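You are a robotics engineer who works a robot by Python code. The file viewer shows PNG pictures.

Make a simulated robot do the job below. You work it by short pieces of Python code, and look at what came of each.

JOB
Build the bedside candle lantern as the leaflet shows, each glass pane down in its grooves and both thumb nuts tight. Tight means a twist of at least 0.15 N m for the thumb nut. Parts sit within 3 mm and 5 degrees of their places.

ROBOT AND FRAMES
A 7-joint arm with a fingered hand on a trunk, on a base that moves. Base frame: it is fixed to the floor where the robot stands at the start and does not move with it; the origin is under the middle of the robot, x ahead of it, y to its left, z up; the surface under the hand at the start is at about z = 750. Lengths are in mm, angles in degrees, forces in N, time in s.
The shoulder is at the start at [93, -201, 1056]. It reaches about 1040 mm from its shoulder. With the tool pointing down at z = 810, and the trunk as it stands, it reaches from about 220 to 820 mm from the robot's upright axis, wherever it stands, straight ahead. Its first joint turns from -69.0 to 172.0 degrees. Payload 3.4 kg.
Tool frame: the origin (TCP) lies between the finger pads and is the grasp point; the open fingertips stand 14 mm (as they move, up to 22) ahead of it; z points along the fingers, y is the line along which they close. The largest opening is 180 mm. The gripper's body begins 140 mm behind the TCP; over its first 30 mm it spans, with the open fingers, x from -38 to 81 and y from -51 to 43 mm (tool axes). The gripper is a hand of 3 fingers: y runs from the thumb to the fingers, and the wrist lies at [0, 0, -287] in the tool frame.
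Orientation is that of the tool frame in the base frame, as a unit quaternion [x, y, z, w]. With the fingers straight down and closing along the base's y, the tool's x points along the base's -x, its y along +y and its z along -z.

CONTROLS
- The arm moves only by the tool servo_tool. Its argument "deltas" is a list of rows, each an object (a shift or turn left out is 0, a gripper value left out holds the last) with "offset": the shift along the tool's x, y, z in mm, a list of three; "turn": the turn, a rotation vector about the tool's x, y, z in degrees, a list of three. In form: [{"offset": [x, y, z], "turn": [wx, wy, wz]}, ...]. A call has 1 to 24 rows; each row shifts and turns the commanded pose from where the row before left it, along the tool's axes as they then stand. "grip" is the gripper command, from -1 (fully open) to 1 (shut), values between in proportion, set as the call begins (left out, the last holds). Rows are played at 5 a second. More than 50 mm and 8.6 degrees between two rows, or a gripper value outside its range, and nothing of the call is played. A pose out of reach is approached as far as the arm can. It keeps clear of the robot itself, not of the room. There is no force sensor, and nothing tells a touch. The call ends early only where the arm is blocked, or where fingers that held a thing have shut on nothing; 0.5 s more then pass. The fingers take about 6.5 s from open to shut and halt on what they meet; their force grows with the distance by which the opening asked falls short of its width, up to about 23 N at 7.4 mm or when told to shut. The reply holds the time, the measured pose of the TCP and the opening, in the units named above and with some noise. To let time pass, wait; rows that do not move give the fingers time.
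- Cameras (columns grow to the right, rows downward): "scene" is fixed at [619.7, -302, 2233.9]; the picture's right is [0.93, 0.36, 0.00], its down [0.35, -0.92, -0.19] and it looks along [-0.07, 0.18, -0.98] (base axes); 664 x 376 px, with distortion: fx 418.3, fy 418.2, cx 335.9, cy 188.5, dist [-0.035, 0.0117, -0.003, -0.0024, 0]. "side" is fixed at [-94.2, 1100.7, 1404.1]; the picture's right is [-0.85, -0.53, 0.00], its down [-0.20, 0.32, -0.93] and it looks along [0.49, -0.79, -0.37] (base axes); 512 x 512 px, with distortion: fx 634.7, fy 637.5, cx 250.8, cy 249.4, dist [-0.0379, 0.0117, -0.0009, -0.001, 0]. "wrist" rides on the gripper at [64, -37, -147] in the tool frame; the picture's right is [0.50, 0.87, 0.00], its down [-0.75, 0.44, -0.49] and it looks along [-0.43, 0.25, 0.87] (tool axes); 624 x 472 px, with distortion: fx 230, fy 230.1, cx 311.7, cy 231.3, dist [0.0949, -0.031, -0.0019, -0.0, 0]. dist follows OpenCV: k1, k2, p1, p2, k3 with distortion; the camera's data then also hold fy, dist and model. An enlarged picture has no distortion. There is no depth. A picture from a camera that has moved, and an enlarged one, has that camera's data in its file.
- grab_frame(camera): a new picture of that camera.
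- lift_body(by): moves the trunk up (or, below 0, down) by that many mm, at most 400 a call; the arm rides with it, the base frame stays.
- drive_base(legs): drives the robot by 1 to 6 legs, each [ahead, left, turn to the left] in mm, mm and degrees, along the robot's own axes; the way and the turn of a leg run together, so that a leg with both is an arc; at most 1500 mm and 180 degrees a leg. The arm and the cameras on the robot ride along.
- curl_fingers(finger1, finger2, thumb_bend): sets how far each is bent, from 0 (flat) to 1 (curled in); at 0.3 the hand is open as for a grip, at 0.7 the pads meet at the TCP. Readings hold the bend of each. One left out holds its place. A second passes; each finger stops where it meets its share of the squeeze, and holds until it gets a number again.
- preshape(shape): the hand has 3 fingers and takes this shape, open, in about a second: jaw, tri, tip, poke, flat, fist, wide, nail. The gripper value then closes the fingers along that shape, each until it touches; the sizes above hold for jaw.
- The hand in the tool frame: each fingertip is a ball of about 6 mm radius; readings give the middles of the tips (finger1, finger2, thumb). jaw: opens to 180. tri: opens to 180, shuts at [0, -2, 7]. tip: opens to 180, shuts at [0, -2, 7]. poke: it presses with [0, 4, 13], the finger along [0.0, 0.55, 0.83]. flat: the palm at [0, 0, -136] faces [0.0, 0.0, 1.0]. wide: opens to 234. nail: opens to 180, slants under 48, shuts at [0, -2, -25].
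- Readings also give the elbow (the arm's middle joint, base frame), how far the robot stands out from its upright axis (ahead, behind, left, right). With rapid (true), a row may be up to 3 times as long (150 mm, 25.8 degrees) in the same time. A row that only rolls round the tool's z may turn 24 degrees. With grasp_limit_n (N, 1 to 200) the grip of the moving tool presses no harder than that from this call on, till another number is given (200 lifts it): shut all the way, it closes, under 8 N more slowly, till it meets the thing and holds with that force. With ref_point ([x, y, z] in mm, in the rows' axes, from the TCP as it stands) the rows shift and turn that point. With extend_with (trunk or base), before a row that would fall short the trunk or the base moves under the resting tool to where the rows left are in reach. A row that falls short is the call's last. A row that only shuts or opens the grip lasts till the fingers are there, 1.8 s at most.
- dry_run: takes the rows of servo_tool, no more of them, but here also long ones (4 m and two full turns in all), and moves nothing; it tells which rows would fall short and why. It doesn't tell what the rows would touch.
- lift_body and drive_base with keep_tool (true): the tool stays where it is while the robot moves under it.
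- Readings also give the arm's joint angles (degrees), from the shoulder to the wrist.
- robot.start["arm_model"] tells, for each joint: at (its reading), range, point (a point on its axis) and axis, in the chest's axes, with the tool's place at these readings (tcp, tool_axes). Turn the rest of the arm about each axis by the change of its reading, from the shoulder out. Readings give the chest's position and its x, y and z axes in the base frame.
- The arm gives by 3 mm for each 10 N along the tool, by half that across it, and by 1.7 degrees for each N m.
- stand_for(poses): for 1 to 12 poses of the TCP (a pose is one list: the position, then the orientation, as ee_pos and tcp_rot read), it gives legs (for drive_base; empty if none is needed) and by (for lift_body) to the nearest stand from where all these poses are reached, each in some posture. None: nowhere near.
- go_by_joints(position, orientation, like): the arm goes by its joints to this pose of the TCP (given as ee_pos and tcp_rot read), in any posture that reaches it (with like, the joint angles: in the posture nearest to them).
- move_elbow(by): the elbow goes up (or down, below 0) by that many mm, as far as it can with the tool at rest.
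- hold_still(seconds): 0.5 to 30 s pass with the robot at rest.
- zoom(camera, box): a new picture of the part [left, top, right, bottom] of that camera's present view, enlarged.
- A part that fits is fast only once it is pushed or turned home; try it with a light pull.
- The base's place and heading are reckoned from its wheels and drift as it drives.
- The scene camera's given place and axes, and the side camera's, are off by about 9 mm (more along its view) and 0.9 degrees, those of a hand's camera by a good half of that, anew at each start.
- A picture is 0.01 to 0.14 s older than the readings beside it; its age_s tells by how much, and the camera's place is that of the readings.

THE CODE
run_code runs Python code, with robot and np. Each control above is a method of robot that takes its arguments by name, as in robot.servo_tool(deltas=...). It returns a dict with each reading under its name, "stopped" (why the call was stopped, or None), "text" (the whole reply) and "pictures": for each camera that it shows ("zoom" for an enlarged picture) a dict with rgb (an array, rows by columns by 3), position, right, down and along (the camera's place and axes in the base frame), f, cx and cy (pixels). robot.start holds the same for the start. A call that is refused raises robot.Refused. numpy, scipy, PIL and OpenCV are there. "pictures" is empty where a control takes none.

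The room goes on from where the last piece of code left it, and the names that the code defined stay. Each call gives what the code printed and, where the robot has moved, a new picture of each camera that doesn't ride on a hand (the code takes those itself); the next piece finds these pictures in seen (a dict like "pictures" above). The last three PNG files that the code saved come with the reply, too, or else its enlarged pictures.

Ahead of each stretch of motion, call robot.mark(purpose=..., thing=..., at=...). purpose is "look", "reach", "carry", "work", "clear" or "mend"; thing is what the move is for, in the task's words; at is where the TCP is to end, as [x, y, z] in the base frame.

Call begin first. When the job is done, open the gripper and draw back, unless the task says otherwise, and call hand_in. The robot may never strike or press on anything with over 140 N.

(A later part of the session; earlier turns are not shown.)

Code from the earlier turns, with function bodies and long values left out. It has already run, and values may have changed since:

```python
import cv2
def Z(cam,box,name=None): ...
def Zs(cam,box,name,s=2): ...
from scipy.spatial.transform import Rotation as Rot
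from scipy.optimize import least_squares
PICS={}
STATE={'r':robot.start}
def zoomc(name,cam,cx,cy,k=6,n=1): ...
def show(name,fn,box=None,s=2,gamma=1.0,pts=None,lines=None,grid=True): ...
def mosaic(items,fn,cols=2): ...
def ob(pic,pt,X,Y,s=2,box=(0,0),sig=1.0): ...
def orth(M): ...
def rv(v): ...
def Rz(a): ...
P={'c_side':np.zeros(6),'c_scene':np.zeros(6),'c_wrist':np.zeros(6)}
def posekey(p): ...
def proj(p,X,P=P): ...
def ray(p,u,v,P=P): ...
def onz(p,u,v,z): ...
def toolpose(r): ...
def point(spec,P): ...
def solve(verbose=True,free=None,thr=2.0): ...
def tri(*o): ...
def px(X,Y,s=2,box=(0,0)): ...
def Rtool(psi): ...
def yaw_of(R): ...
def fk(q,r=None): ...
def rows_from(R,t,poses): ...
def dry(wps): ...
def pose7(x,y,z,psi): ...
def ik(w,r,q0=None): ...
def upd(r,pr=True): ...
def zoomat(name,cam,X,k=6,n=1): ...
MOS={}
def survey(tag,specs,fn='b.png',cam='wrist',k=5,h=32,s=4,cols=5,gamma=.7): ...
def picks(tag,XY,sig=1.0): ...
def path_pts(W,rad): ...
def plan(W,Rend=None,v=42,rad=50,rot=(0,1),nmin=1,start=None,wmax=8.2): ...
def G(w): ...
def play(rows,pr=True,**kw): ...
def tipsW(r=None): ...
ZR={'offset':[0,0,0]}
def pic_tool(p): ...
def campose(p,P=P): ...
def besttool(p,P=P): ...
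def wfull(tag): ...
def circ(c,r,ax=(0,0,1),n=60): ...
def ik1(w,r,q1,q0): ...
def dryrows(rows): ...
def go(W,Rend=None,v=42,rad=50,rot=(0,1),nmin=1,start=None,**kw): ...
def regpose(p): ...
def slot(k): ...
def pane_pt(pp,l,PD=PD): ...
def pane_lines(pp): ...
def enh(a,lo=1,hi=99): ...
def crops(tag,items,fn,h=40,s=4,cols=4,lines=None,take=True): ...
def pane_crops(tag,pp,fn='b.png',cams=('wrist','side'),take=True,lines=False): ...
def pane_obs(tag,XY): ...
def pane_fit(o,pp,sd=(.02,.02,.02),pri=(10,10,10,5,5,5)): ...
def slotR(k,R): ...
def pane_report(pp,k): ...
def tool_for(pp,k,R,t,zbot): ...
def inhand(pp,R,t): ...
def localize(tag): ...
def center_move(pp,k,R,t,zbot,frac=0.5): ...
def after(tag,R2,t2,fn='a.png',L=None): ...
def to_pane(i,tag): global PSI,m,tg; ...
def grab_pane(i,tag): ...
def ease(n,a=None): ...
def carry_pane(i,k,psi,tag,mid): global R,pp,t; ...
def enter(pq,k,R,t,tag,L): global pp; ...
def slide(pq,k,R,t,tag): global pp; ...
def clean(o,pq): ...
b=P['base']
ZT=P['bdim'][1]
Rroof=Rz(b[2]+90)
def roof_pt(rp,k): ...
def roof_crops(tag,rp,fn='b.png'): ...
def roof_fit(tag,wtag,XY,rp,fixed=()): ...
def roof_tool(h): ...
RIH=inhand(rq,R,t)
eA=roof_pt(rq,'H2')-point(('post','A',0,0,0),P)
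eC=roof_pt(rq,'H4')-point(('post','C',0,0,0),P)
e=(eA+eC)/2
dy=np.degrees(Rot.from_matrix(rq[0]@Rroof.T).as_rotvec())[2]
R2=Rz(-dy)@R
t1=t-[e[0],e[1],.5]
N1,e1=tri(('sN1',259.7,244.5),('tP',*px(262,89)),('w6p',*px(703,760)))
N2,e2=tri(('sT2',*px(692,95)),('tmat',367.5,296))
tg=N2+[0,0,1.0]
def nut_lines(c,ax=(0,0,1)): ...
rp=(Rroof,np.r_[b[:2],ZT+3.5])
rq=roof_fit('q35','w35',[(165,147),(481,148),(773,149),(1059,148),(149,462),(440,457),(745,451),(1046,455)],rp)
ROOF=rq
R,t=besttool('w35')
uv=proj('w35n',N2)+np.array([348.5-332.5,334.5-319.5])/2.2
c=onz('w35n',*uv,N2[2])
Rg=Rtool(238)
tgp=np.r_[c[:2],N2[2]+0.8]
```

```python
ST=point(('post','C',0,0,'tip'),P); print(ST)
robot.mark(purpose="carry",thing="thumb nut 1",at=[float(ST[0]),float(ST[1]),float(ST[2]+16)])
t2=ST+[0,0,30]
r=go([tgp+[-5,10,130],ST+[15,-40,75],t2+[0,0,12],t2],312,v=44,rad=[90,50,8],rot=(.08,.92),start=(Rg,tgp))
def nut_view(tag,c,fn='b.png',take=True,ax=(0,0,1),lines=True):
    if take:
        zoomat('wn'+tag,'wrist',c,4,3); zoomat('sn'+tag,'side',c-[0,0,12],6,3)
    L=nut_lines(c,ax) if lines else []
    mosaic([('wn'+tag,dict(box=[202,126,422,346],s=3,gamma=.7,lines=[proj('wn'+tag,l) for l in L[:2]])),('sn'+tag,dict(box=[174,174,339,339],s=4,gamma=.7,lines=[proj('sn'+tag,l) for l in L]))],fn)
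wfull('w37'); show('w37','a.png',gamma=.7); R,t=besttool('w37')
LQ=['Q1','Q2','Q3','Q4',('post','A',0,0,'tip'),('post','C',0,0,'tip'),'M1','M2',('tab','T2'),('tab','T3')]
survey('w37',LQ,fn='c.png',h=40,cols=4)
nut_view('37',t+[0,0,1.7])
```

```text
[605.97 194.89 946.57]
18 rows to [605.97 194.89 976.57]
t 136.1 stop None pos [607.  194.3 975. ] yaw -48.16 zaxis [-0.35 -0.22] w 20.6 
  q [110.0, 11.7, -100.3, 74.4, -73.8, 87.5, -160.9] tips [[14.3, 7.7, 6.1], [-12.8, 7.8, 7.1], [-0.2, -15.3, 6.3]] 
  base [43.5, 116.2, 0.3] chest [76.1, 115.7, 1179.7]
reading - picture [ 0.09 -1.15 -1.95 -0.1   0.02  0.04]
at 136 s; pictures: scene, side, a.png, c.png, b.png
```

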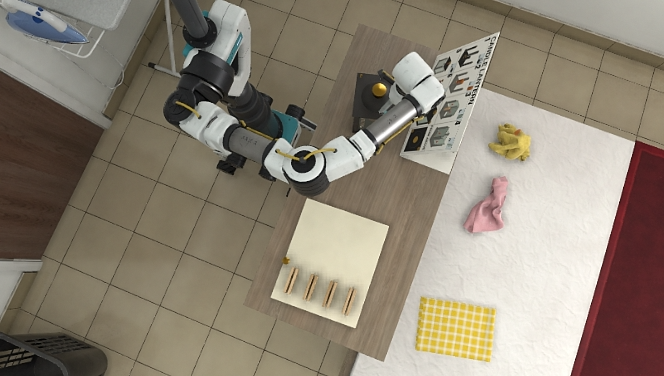

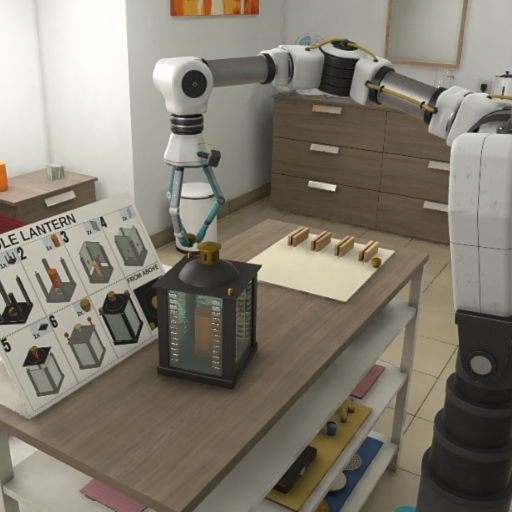

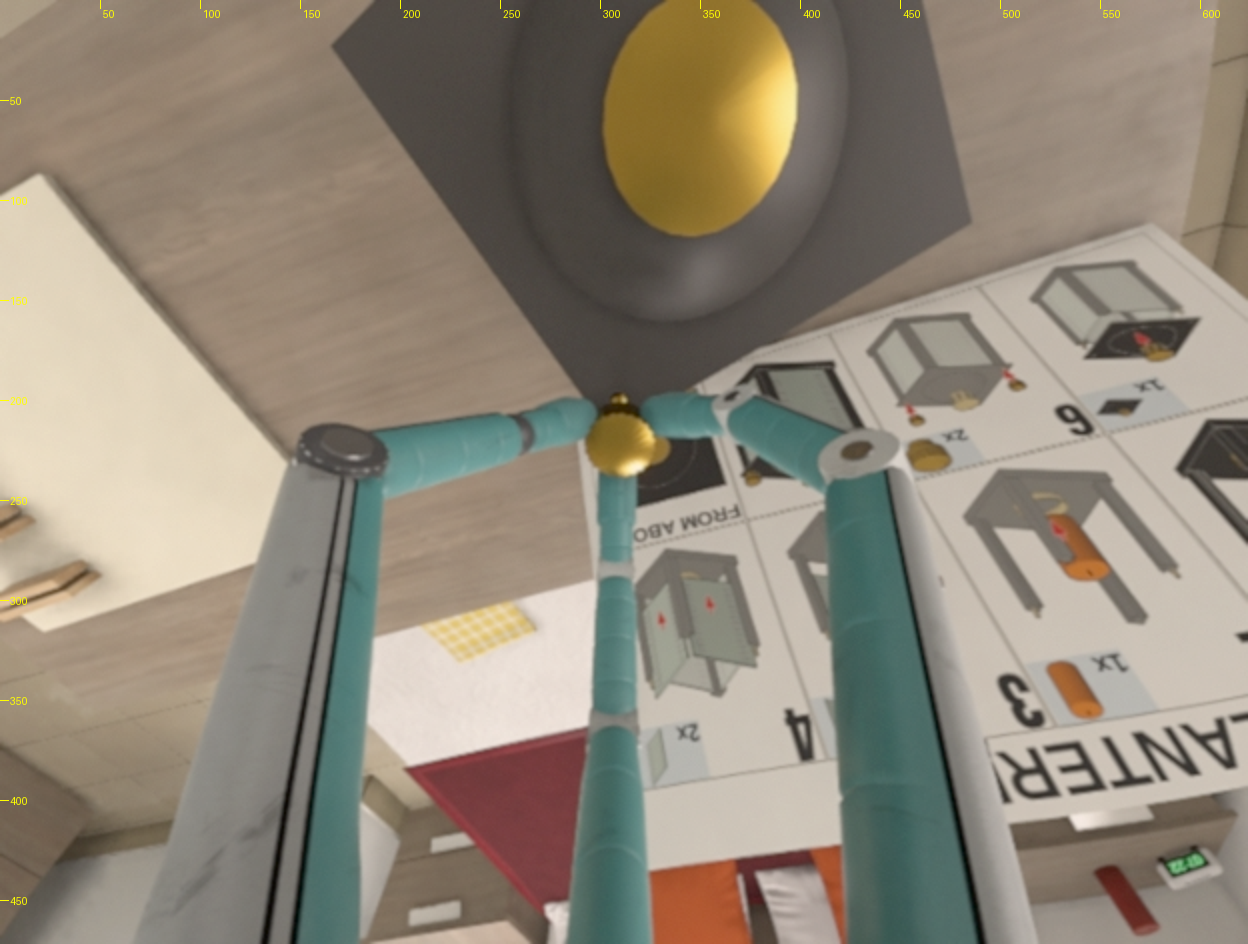

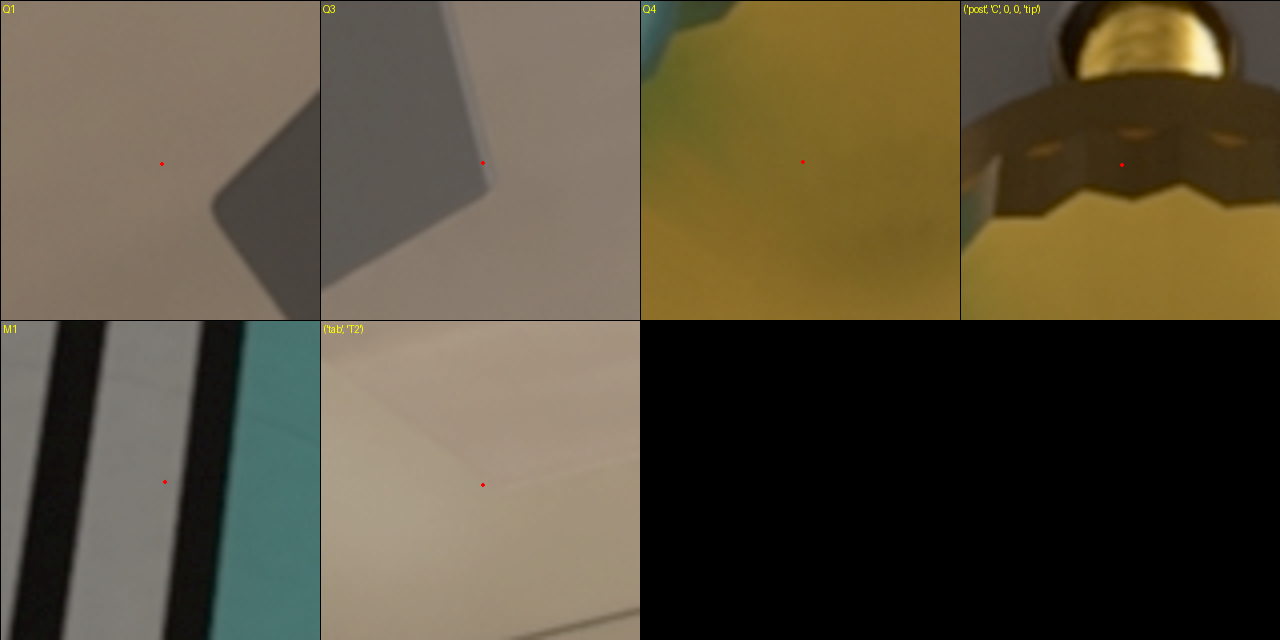

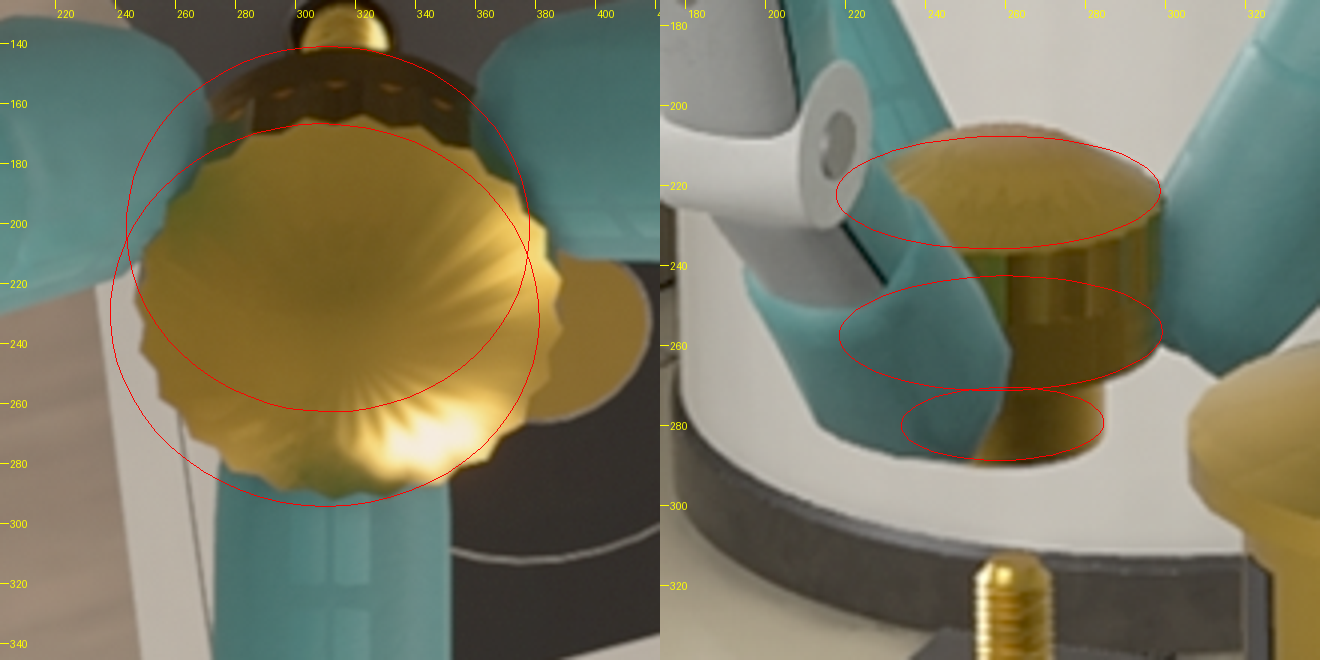

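```python
P['QH2']=roof_pt(ROOF,'H2'); P['QH4']=roof_pt(ROOF,'H4')
picks('w37',[(207,206),(490,189),(503,487,2)])
it=MOS['w37'][0][3]; ob(it[0],'QH4',1147-960,62,4,it[2][:2],2)
R,t=localize('w37'); print(t)
ND=np.array([12.6,12.6,8.,11.9,19.6])
def nut_fit(tag,c0,W,S,sd=.15,tilt=5):
    o=[('wn'+tag,i,np.array(px(X,Y,3,(202,126)))) for i,L in enumerate(W) for X,Y in L]+[('sn'+tag,i,np.array(px(X-660,Y,4,(174,174)))) for i,L in enumerate(S) for X,Y in L]
    def f(x):
        ax=rv([x[3],x[4],0])@[0,0,1]; D=ND+x[5:]; c=x[:3]
        C=[circ(c,D[0],ax,120),circ(c-ax*D[3],D[1],ax,120),circ(c-ax*D[4],D[2],ax,120)]; res=[]; cache={}
        for n_,i,uv in o:
            if (n_,i) not in cache: cache[n_,i]=proj(n_,C[i])
            q=cache[n_,i]; j=np.argmin((((q[1:]+q[:-1])/2-uv)**2).sum(1)); d=q[j+1]-q[j]; e=uv-q[j]
            res.append((d[0]*e[1]-d[1]*e[0])/np.linalg.norm(d)/(.8 if n_[0]=='w' else .5))
        return np.r_[res,x[5:]/sd,x[3:5]/tilt]
    s=least_squares(f,np.r_[c0,np.zeros(7)],diff_step=None,x_scale=1.); x=s.x; ax=rv([x[3],x[4],0])@[0,0,1]
    print('res',s.fun.round(1),'\n dims',ND+x[5:],'tilt',x[3:5],'sd',np.sqrt(np.diag(np.linalg.inv(s.jac.T@s.jac)))[:5])
    return x[:3],ax
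c,ax=nut_fit('37',t+[0,0,1.7],[[(303,118),(362,114),(425,126),(474,149),(517,186),(545,230),(561,280),(563,328),(549,378),(527,420),(491,460),(443,484),(390,497),(333,499),(279,490),(231,468),(187,437),(157,395),(139,349),(136,298),(145,247),(167,203)],[(345,47),(280,58),(420,63)]],[[(1005,251),(1090,245),(1166,200)],[(1020,392),(1100,382),(1163,335)],[(1010,465),(1060,459),(1103,425)]])
print('rim-stud',c-ST,'bottom-stud',c-ax*19.6-ST,'in tool',R.T@(c-t),R.T@ax)
nut_view('37',c,take=False,ax=ax)
```

```text
loc [-1.06 -1.14 -0.5  -0.05  0.   -0.  ] res [ 0.1  0.1  0.2 -0.2 -0.3 -0.1 -0.8  0.1]
[605.85 194.3  976.45]
res [-0.2 -0.1  0.2  0.5  0.5 -0.1 -0.2  0.1 -0.3  0.5  1.8  0.3 -0.8 -1.  -0.4 -0.5  0.7  0.2  0.1 -0.8 -0.3 -0.  -0.4 -0.  -2.1 -1.3  0.2  1.1 -0.3  0.7  1.4
  0.4  0.7 -0.1  0.8 -0.9  0.3 -0.4  0.9 -0.  -0.3] 
 dims [12.72 12.47  8.04 11.83 19.74] tilt [-0.24 -1.63] sd [0.06 0.04 0.07 0.54 0.42]
rim-stud [-0.1   0.91 31.47] bottom-stud [ 0.46  0.83 11.88] in tool [ 1.1   1.   -1.59] [ 0.02 -0.02 -1.  ]
at 136 s; pictures: b.png
```

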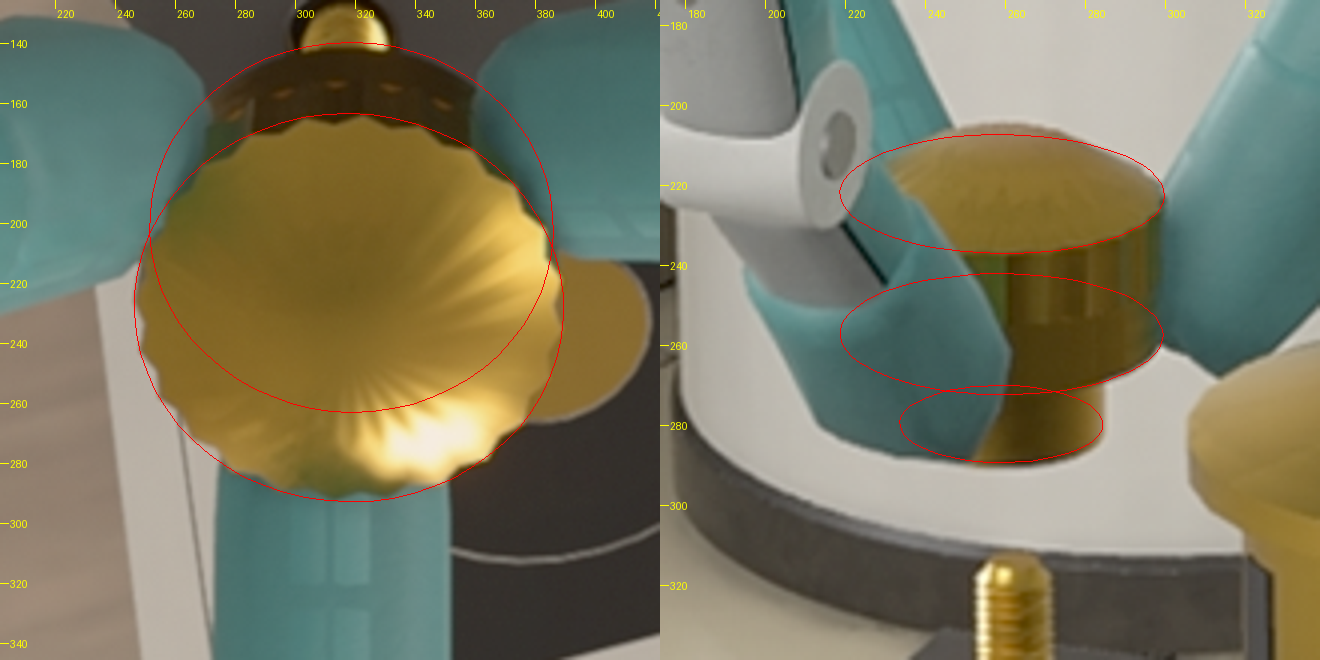

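```python
ND[:]=[12.72,12.5,8.03,11.85,19.7]
NIH=R.T@(c-t); e=c-ax*19.7-ST
t1=t-[e[0],e[1],0]
r=play(rows_from(R,t,[(R,t1-[0,0,d]) for d in(3,7,10,12,e[2]+1.4,e[2]+2.8)]))
t2=t1-[0,0,e[2]+2.8]
R,t=after('w38',R,t2,L=LQ)
nut_view('38',t+R@NIH)
```

```text
t 137.7 stop None pos [605.6 194.1 960.9] yaw -48.16 zaxis [-0.35 -0.22] w 21.5 
  q [109.0, 11.9, -100.7, 75.0, -74.6, 86.6, -160.5] tips [[14.3, 7.7, 6.1], [-12.5, 6.4, 5.8], [-0.2, -15.3, 6.3]] 
  base [43.5, 116.2, 0.3] chest [76.0, 115.7, 1179.7]
reading - picture [-0.37 -0.14 -3.09 -0.04  0.11  0.  ]
at 138 s; pictures: scene, side, a.png, b.png
```

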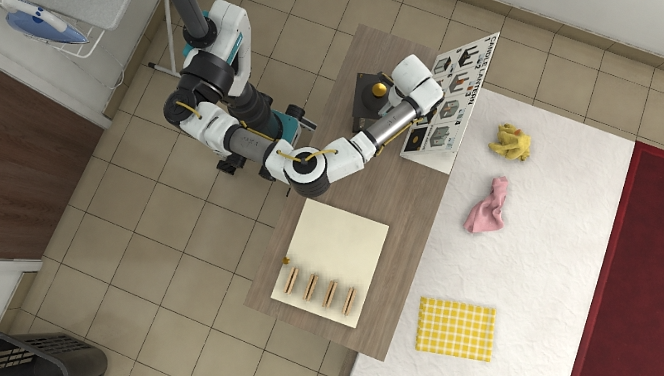

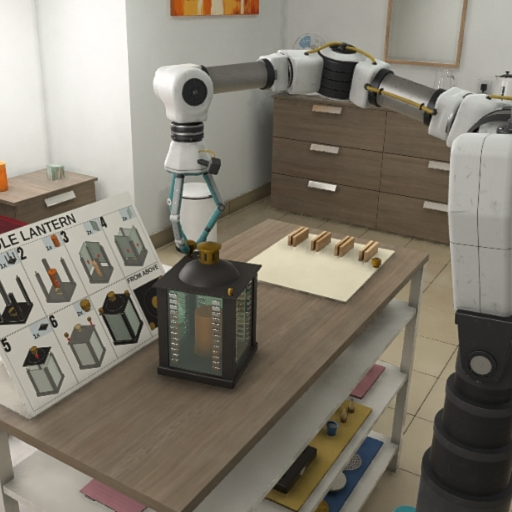

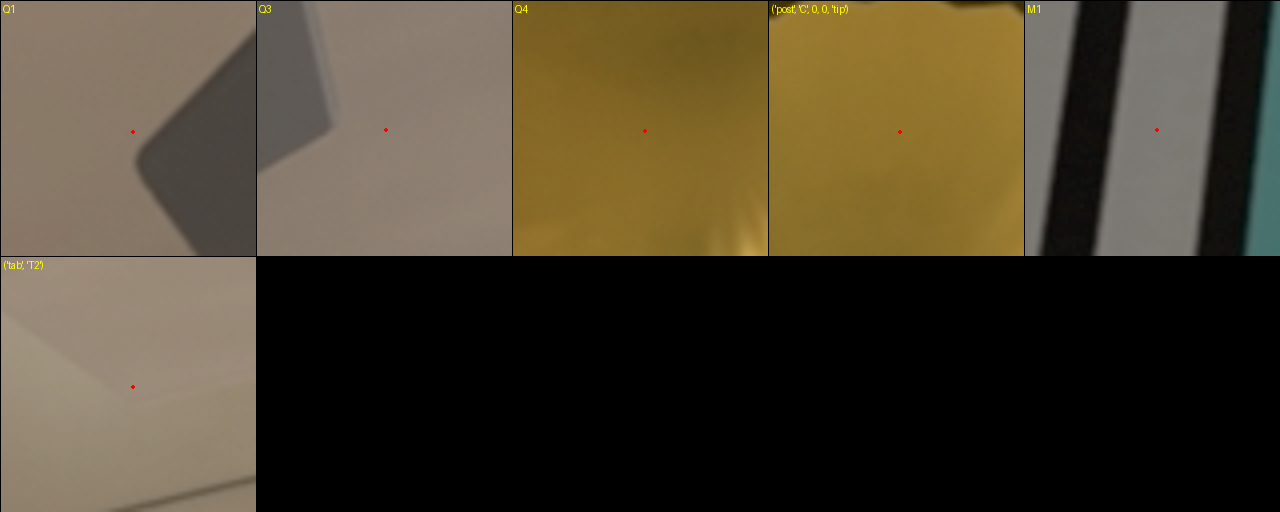

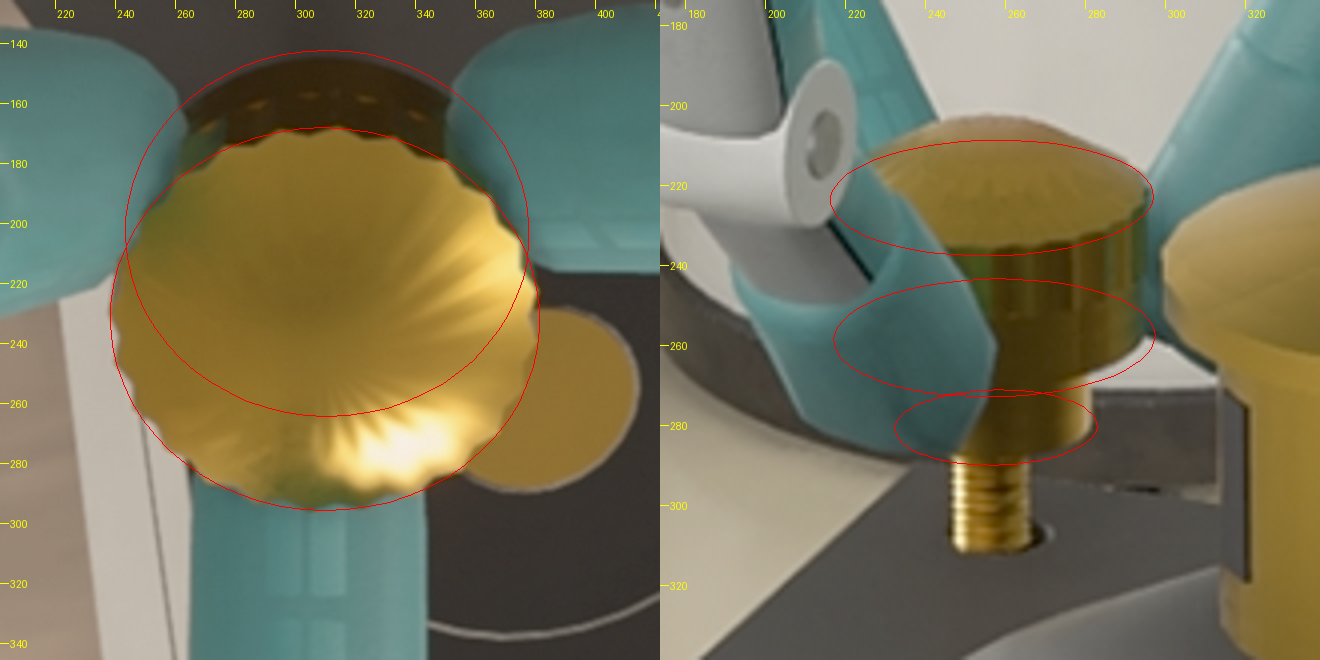

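```python
picks('w38',[(132,160),(335,127),(135,404,2)])
R,t=localize('w38'); print(t,t-t2, t+R@NIH-ST)
r=play([{'offset':[0,0,1.]}]*2)
t2=t-[0,0,2]
R,t=after('w39',R,t2,L=LQ[:3]+LQ[6:])
nut_view('39',t+R@NIH)
```

```text
loc [-0.51 -0.13 -1.06  0.02  0.1  -0.  ] res [-0.1  0.1  0.1 -0.1 -0.2 -0.2]
[605.45 194.11 962.93] [0.07 0.63 1.05] [-0.49  0.71 17.95]
t 138.5 stop None pos [605.3 193.5 960.3] yaw -48.16 zaxis [-0.35 -0.22] w 21.5 
  q [108.9, 11.9, -100.8, 75.2, -74.8, 86.4, -160.4] tips [[14.3, 7.7, 6.1], [-12.5, 6.4, 5.8], [-0.2, -15.3, 6.3]] 
  base [43.5, 116.2, 0.3] chest [76.1, 115.7, 1179.7]
reading - picture [-2.13 -1.36 -0.86 -0.03  0.17 -0.02]
at 138 s; pictures: scene, side, a.png, b.png
```

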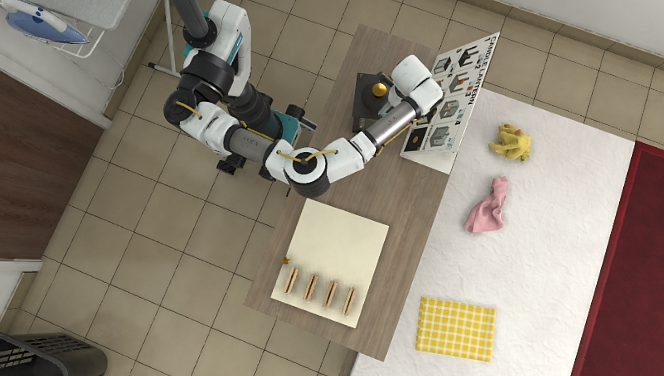

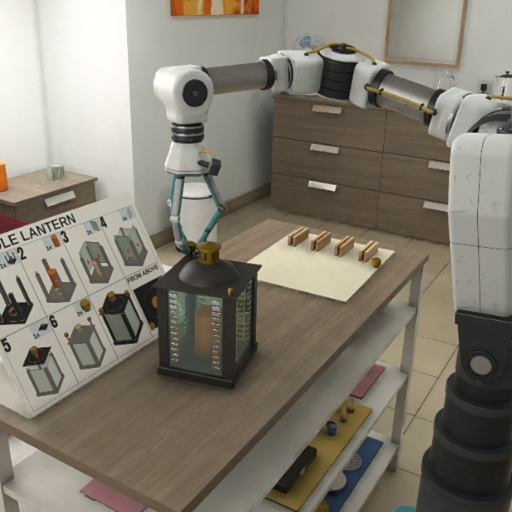

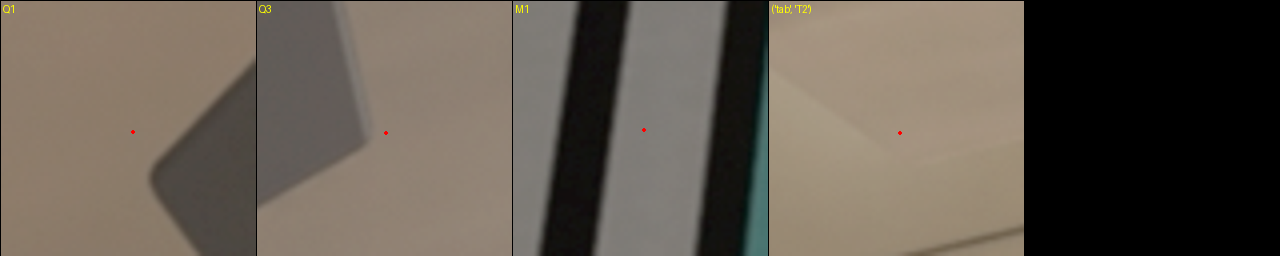

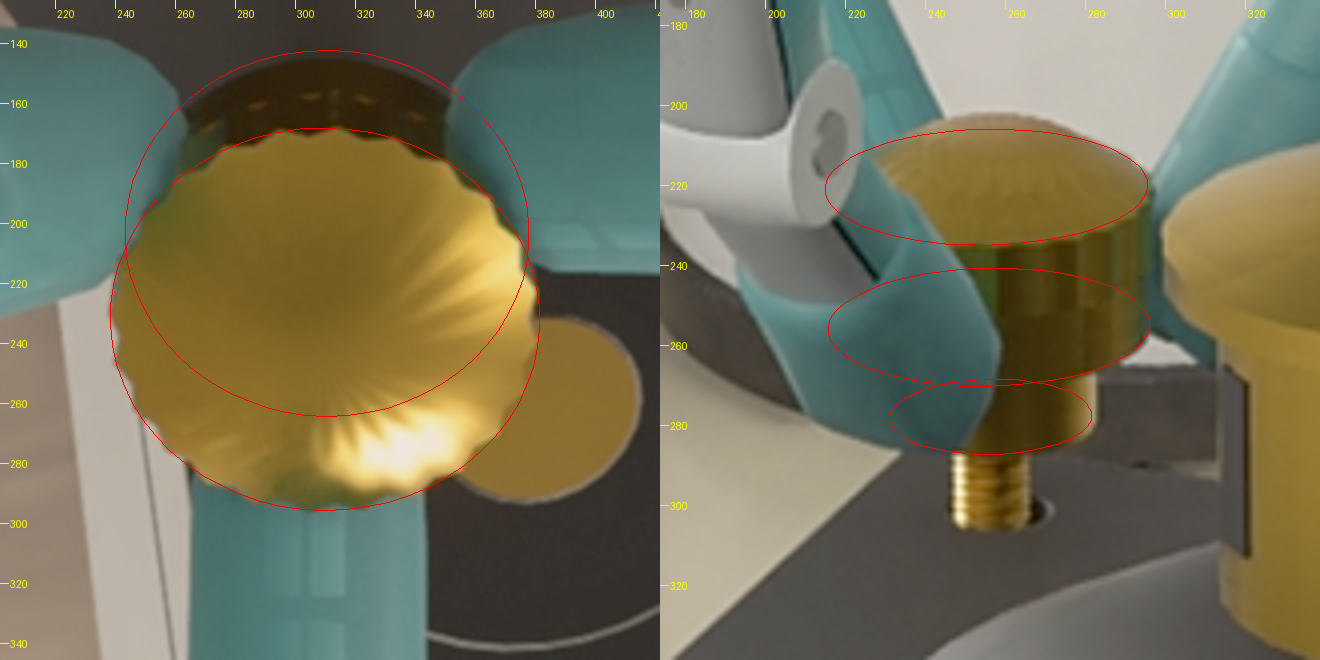

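```python
def nut_z(tag,ST,fn='b.png',zbot=None):
    zoomat('z'+tag,'side',ST+[0,0,4],6,4); zoomc('y'+tag,'wrist',310,221,4,3)
    L=[]
    for dz in range(-12,1,2):
        u,v=proj('z'+tag,ST+[0,0,dz]+8.03*np.array([np.cos(np.radians(128)),np.sin(np.radians(128)),0])); L.append(np.array([[u+28,v],[u+(36 if dz%4 else 42),v]]))
    if zbot is not None: L+=[proj('z'+tag,l) for l in nut_lines(ST+[0,0,zbot+19.6])]
    mosaic([('y'+tag,dict(box=[202,126,422,346],s=3,gamma=.7)),('z'+tag,dict(box=[174,174,339,339],s=4,gamma=.7,lines=L))],fn)
nut_z('39',ST,'a.png')
r=play([{'offset':[0,0,1.4]},{'offset':[0,0,1.4]},{'offset':[0,0,1.2]}])
nut_z('40',ST,'b.png')
```

```text
t 139.2 stop None pos [607.2 194.3 955.1] yaw -48.16 zaxis [-0.35 -0.22] w 21.5 
  q [108.6, 11.7, -100.9, 75.0, -75.0, 86.2, -160.4] tips [[14.3, 7.7, 6.1], [-12.6, 7.1, 7.1], [-0.2, -15.3, 6.3]] 
  base [43.5, 116.1, 0.3] chest [76.3, 115.2, 1179.7]
at 139 s; pictures: scene, side, a.png, b.png
```

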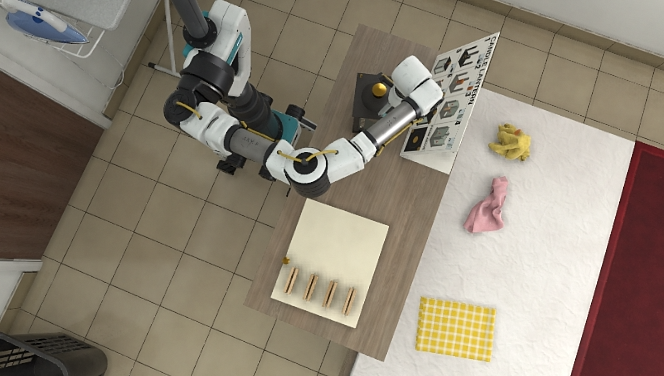

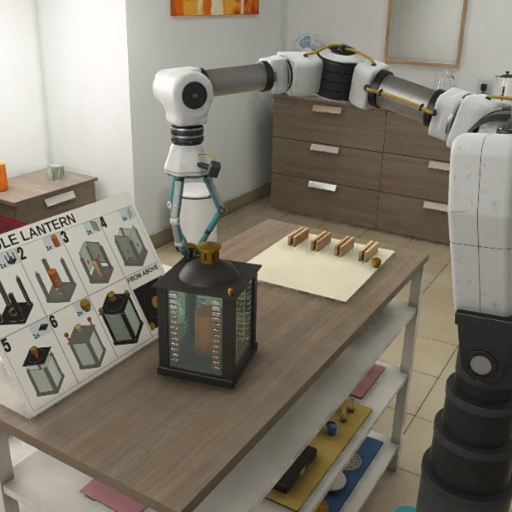

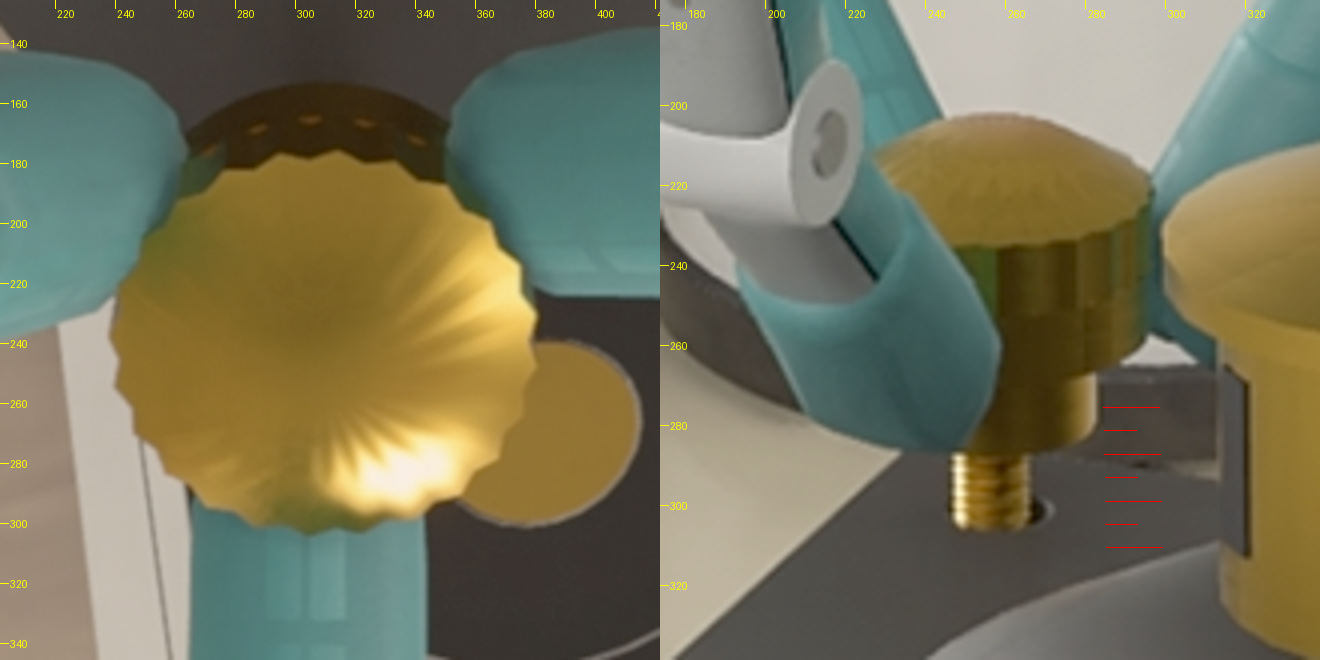

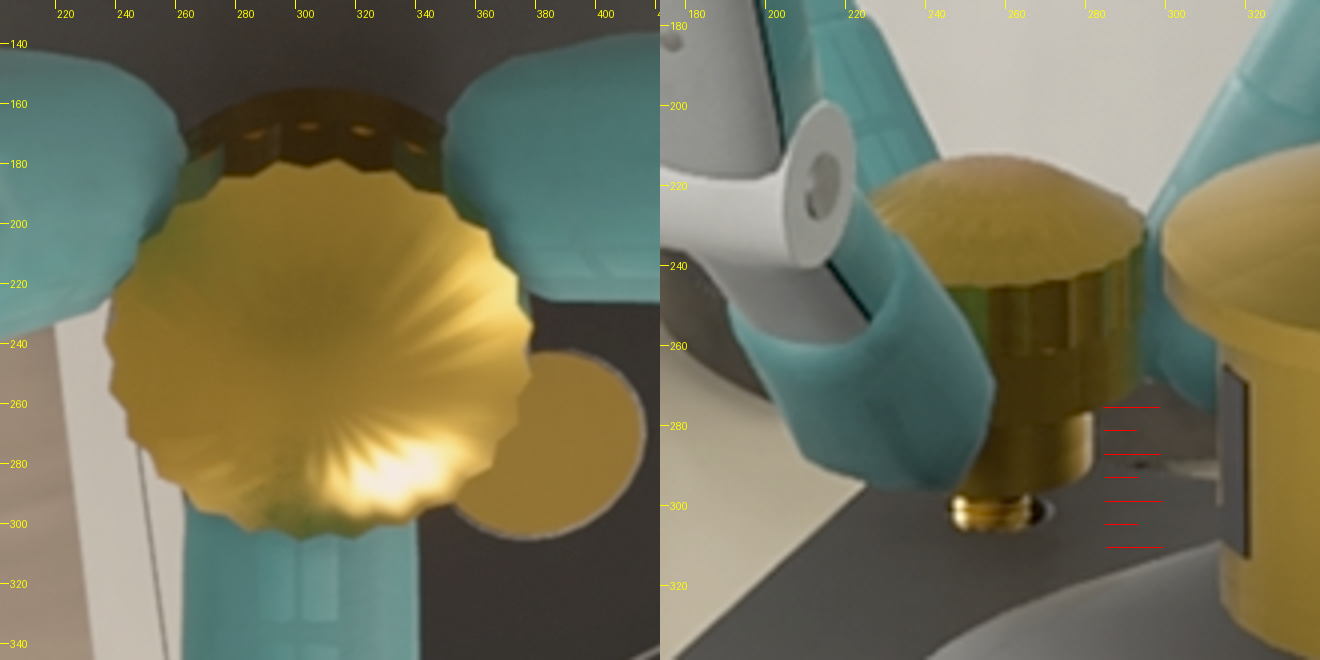

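```python
r=play([{'offset':[0,0,1.]}]*2)
nut_z('41',ST,'b.png')
wfull('w41'); survey('w41',LQ[:3]+LQ[6:],fn='a.png',h=40,cols=4)
```

```text
t 139.8 stop None pos [607.  194.4 955. ] yaw -48.16 zaxis [-0.3  -0.12] w 20.9 
  q [108.6, 11.7, -100.9, 75.1, -75.0, 86.1, -160.4] tips [[14.3, 7.7, 6.1], [-12.6, 7.1, 7.1], [-0.1, -15.4, 6.9]] 
  base [43.6, 116.1, 0.3] chest [75.2, 115.5, 1180.0]
reading - picture [ 0.87 -1.86 -2.03  0.06  0.11  0.1 ]
at 140 s; pictures: scene, side, b.png, a.png
```

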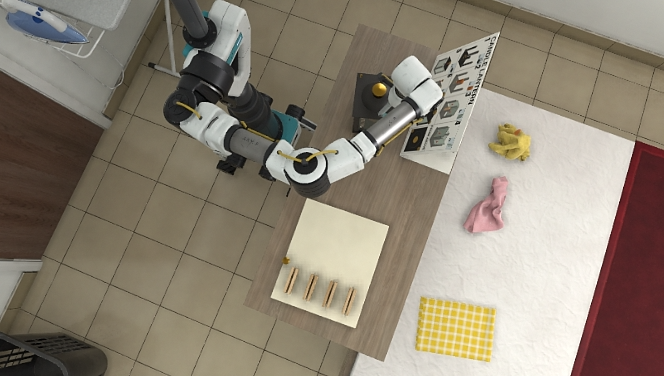

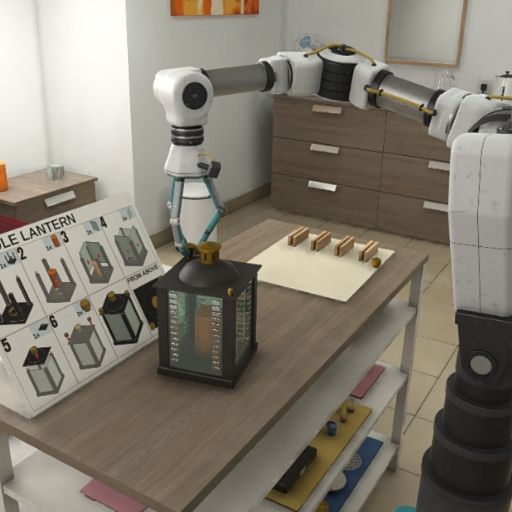

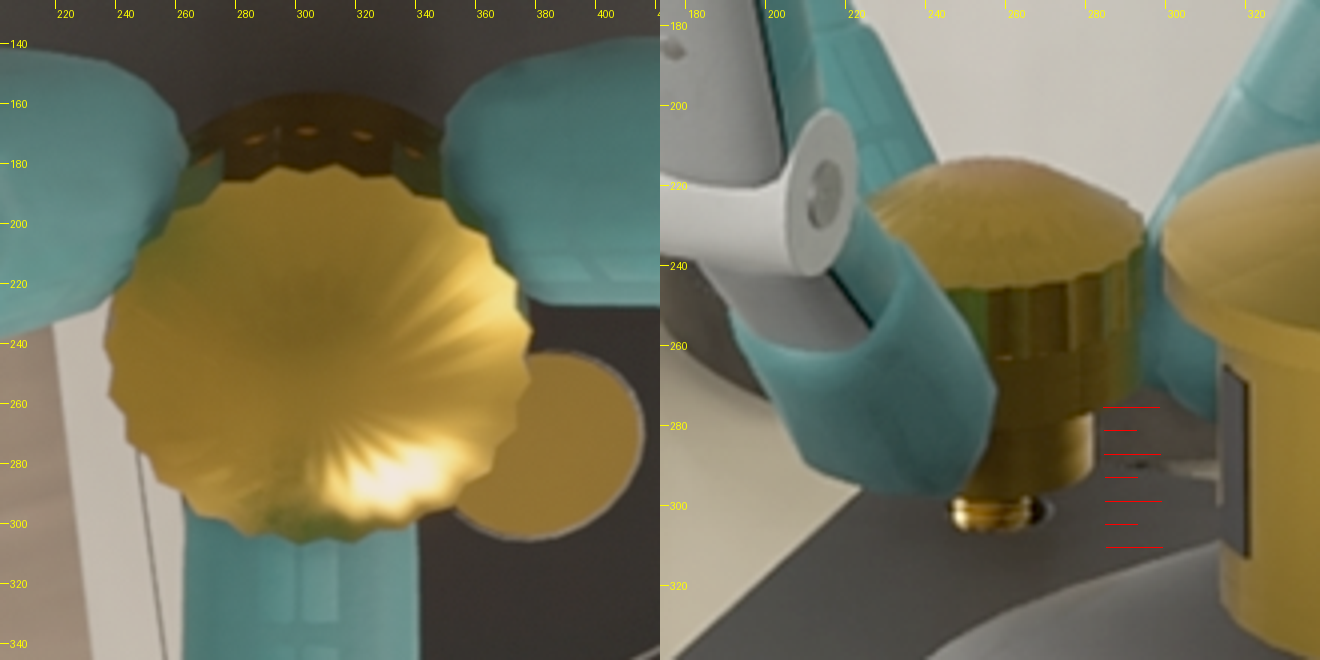

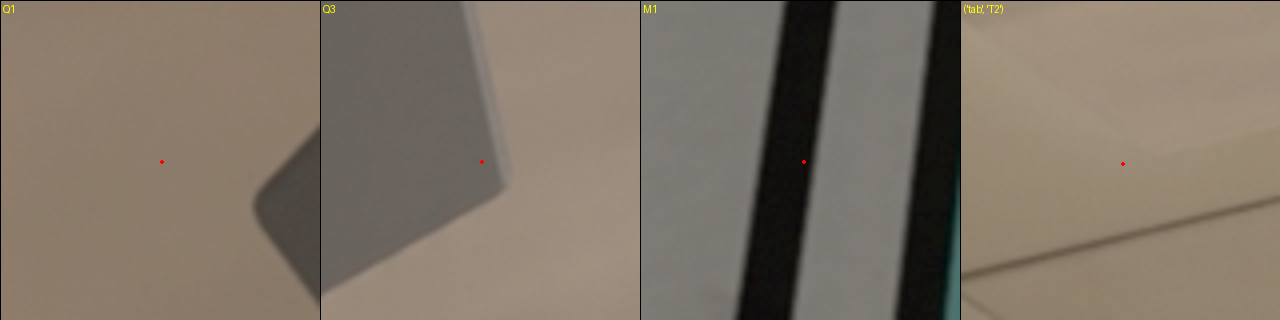

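```python
robot.mark(purpose="work",thing="thumb nut 1",at=[float(ST[0]),float(ST[1]),float(ST[2]+6)])
def roll(deg,step=20,ref=None,**kw):
    n=int(np.ceil(abs(deg)/step)); rows=[{'turn':[0,0,deg/n]} for i in range(n)]
    if ref is not None: kw['ref_point']=[float(x) for x in ref]
    return play(rows,**kw)
zoomat('L0','side',np.r_[P['base'][:2],780],5,4)
def lantern_moved(ref='L0'):
    p=zoomat('Lx','side',np.r_[P['base'][:2],780],5,4); out=[]
    for sp in [('post','B',8,8,-168),('post','A',8,8,-168),('post','D',8,8,-168)]:
        u,v=proj(ref,point(sp,P)).astype(int); g=lambda a:cv2.cvtColor(a,cv2.COLOR_RGB2GRAY).astype(np.float32)
        A=np.pad(g(PICS[ref]['rgb']),40,mode='edge'); B=np.pad(g(p['rgb']),40,mode='edge'); u+=40; v+=40
        s=cv2.matchTemplate(cv2.resize(B[v-36:v+36,u-36:u+36],None,fx=4,fy=4,interpolation=cv2.INTER_CUBIC),cv2.resize(A[v-22:v+22,u-14:u+14],None,fx=4,fy=4,interpolation=cv2.INTER_CUBIC),cv2.TM_CCOEFF_NORMED)
        _,mx,_,loc=cv2.minMaxLoc(s); out.append([(loc[0]/4-22)*.38,(loc[1]/4-14)*.38,mx])
    print('lantern foot shift (mm right, mm down, match)',np.array(out).round(2).tolist()); return np.array(out)
r=roll(180,18,ref=[.6,.5,0])
nut_z('42',ST,'b.png'); lantern_moved()
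```

```text
t 142.4 stop None pos [606.3 196.5 955.9] yaw 131.74 zaxis [-0.21  0.09] w 20.3 
  q [119.1, 9.0, -117.7, 76.3, -60.1, 74.9, 15.6] tips [[14.3, 7.7, 6.1], [-12.6, 7.1, 7.1], [-0.1, -15.4, 6.9]] 
  base [43.5, 116.2, 0.3] chest [75.3, 115.8, 1179.8]
lantern foot shift (mm right, mm down, match) [[0.0, 0.0, 1.0], [0.0, 0.0, 0.99], [0.0, 0.0, 1.0]]
at 142 s; pictures: scene, side, b.png
```

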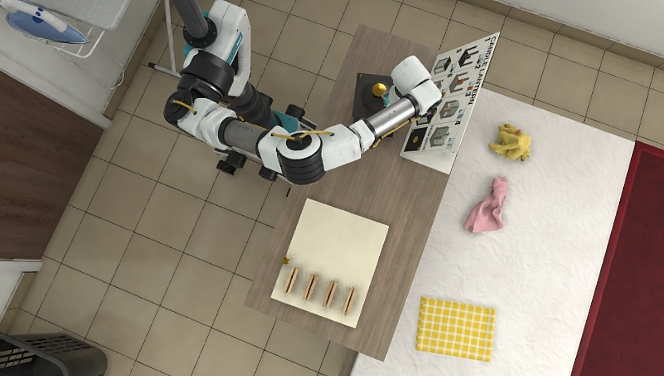

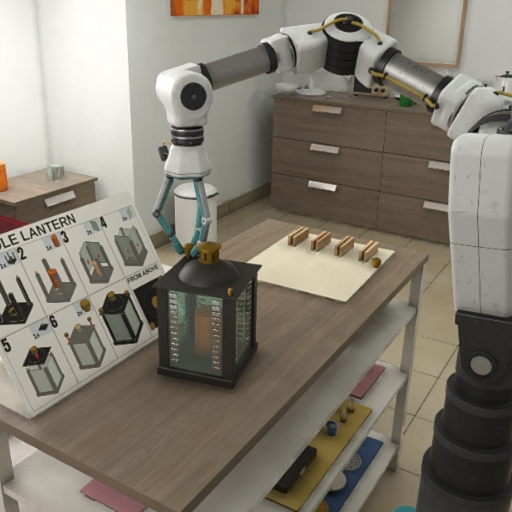

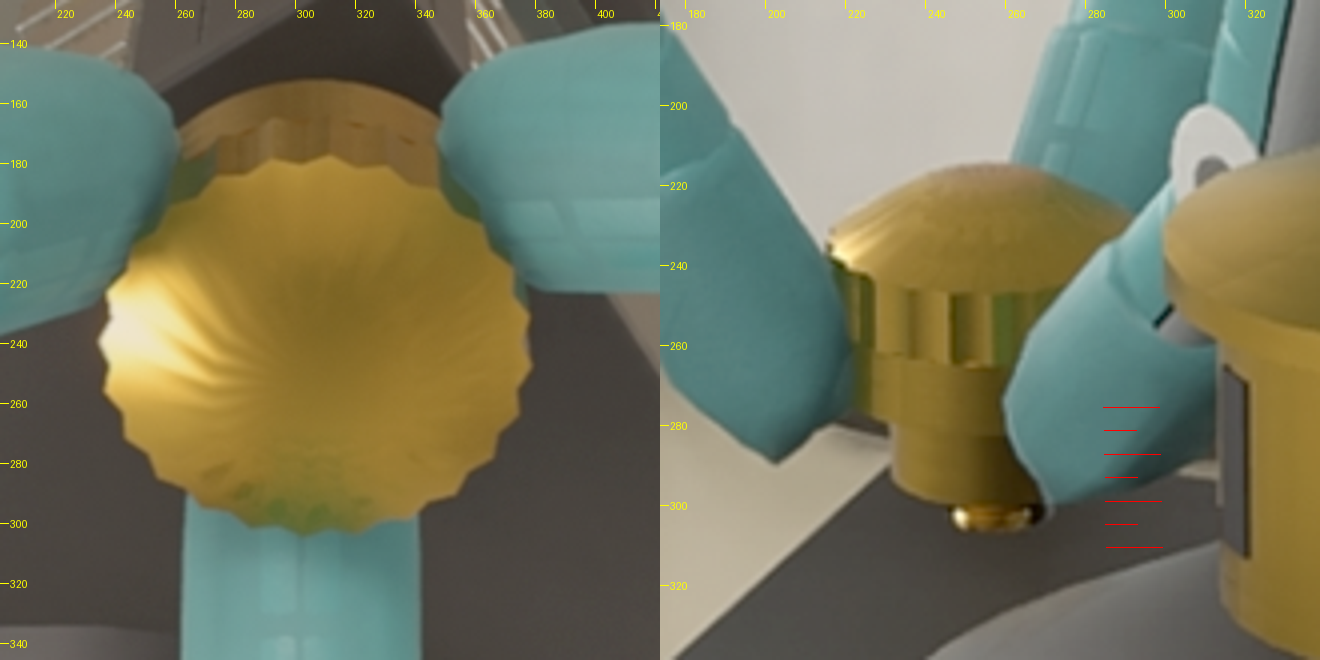

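```python
print([l for l in r['text'].split('\n') if 'allow' in l])
def roll(deg,step=22,ref=None,dz=0,**kw):
    n=int(np.ceil(abs(deg)/step)); rows=[{'turn':[0,0,deg/n],'offset':[0,0,dz/n]} for i in range(n)]
    if ref is not None: kw['ref_point']=[float(x) for x in ref]
    try: return play(rows,**kw)
    except robot.Refused as ex_:
        print('refused',ex_); return play([{'offset':[0,0,dz]}]+[{'turn':q['turn']} for q in rows],**kw)
r=roll(145,21,ref=[.6,.5,0],dz=.3)
TURN=325
nut_z('43',ST,'b.png'); lantern_moved()
print([l for l in r['text'].split('\n') if 'allow' in l])
wfull('w43'); survey('w43',LQ,fn='a.png',h=40,cols=4)
```

```text
["joints allow a turn about the tool's z of: [170.0, -190.0]"]
t 144.3 stop None pos [607.1 194.4 954.5] yaw -13.33 zaxis [-0.11  0.01] w 20.0 
  q [127.6, 4.6, -131.8, 78.1, -46.0, 66.0, 154.3] tips [[14.3, 7.7, 6.1], [-12.6, 7.1, 7.1], [-0.1, -15.4, 6.9]] 
  base [43.6, 116.1, 0.3] chest [75.5, 115.6, 1179.8]
lantern foot shift (mm right, mm down, match) [[0.0, 0.0, 1.0], [0.0, 0.0, 1.0], [0.0, 0.0, 1.0]]
["joints allow a turn about the tool's z of: [20.0, -330.0]"]
reading - picture [-1.05  0.06 -1.01 -0.18 -0.02  0.06]
at 144 s; pictures: scene, side, b.png, a.png
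```

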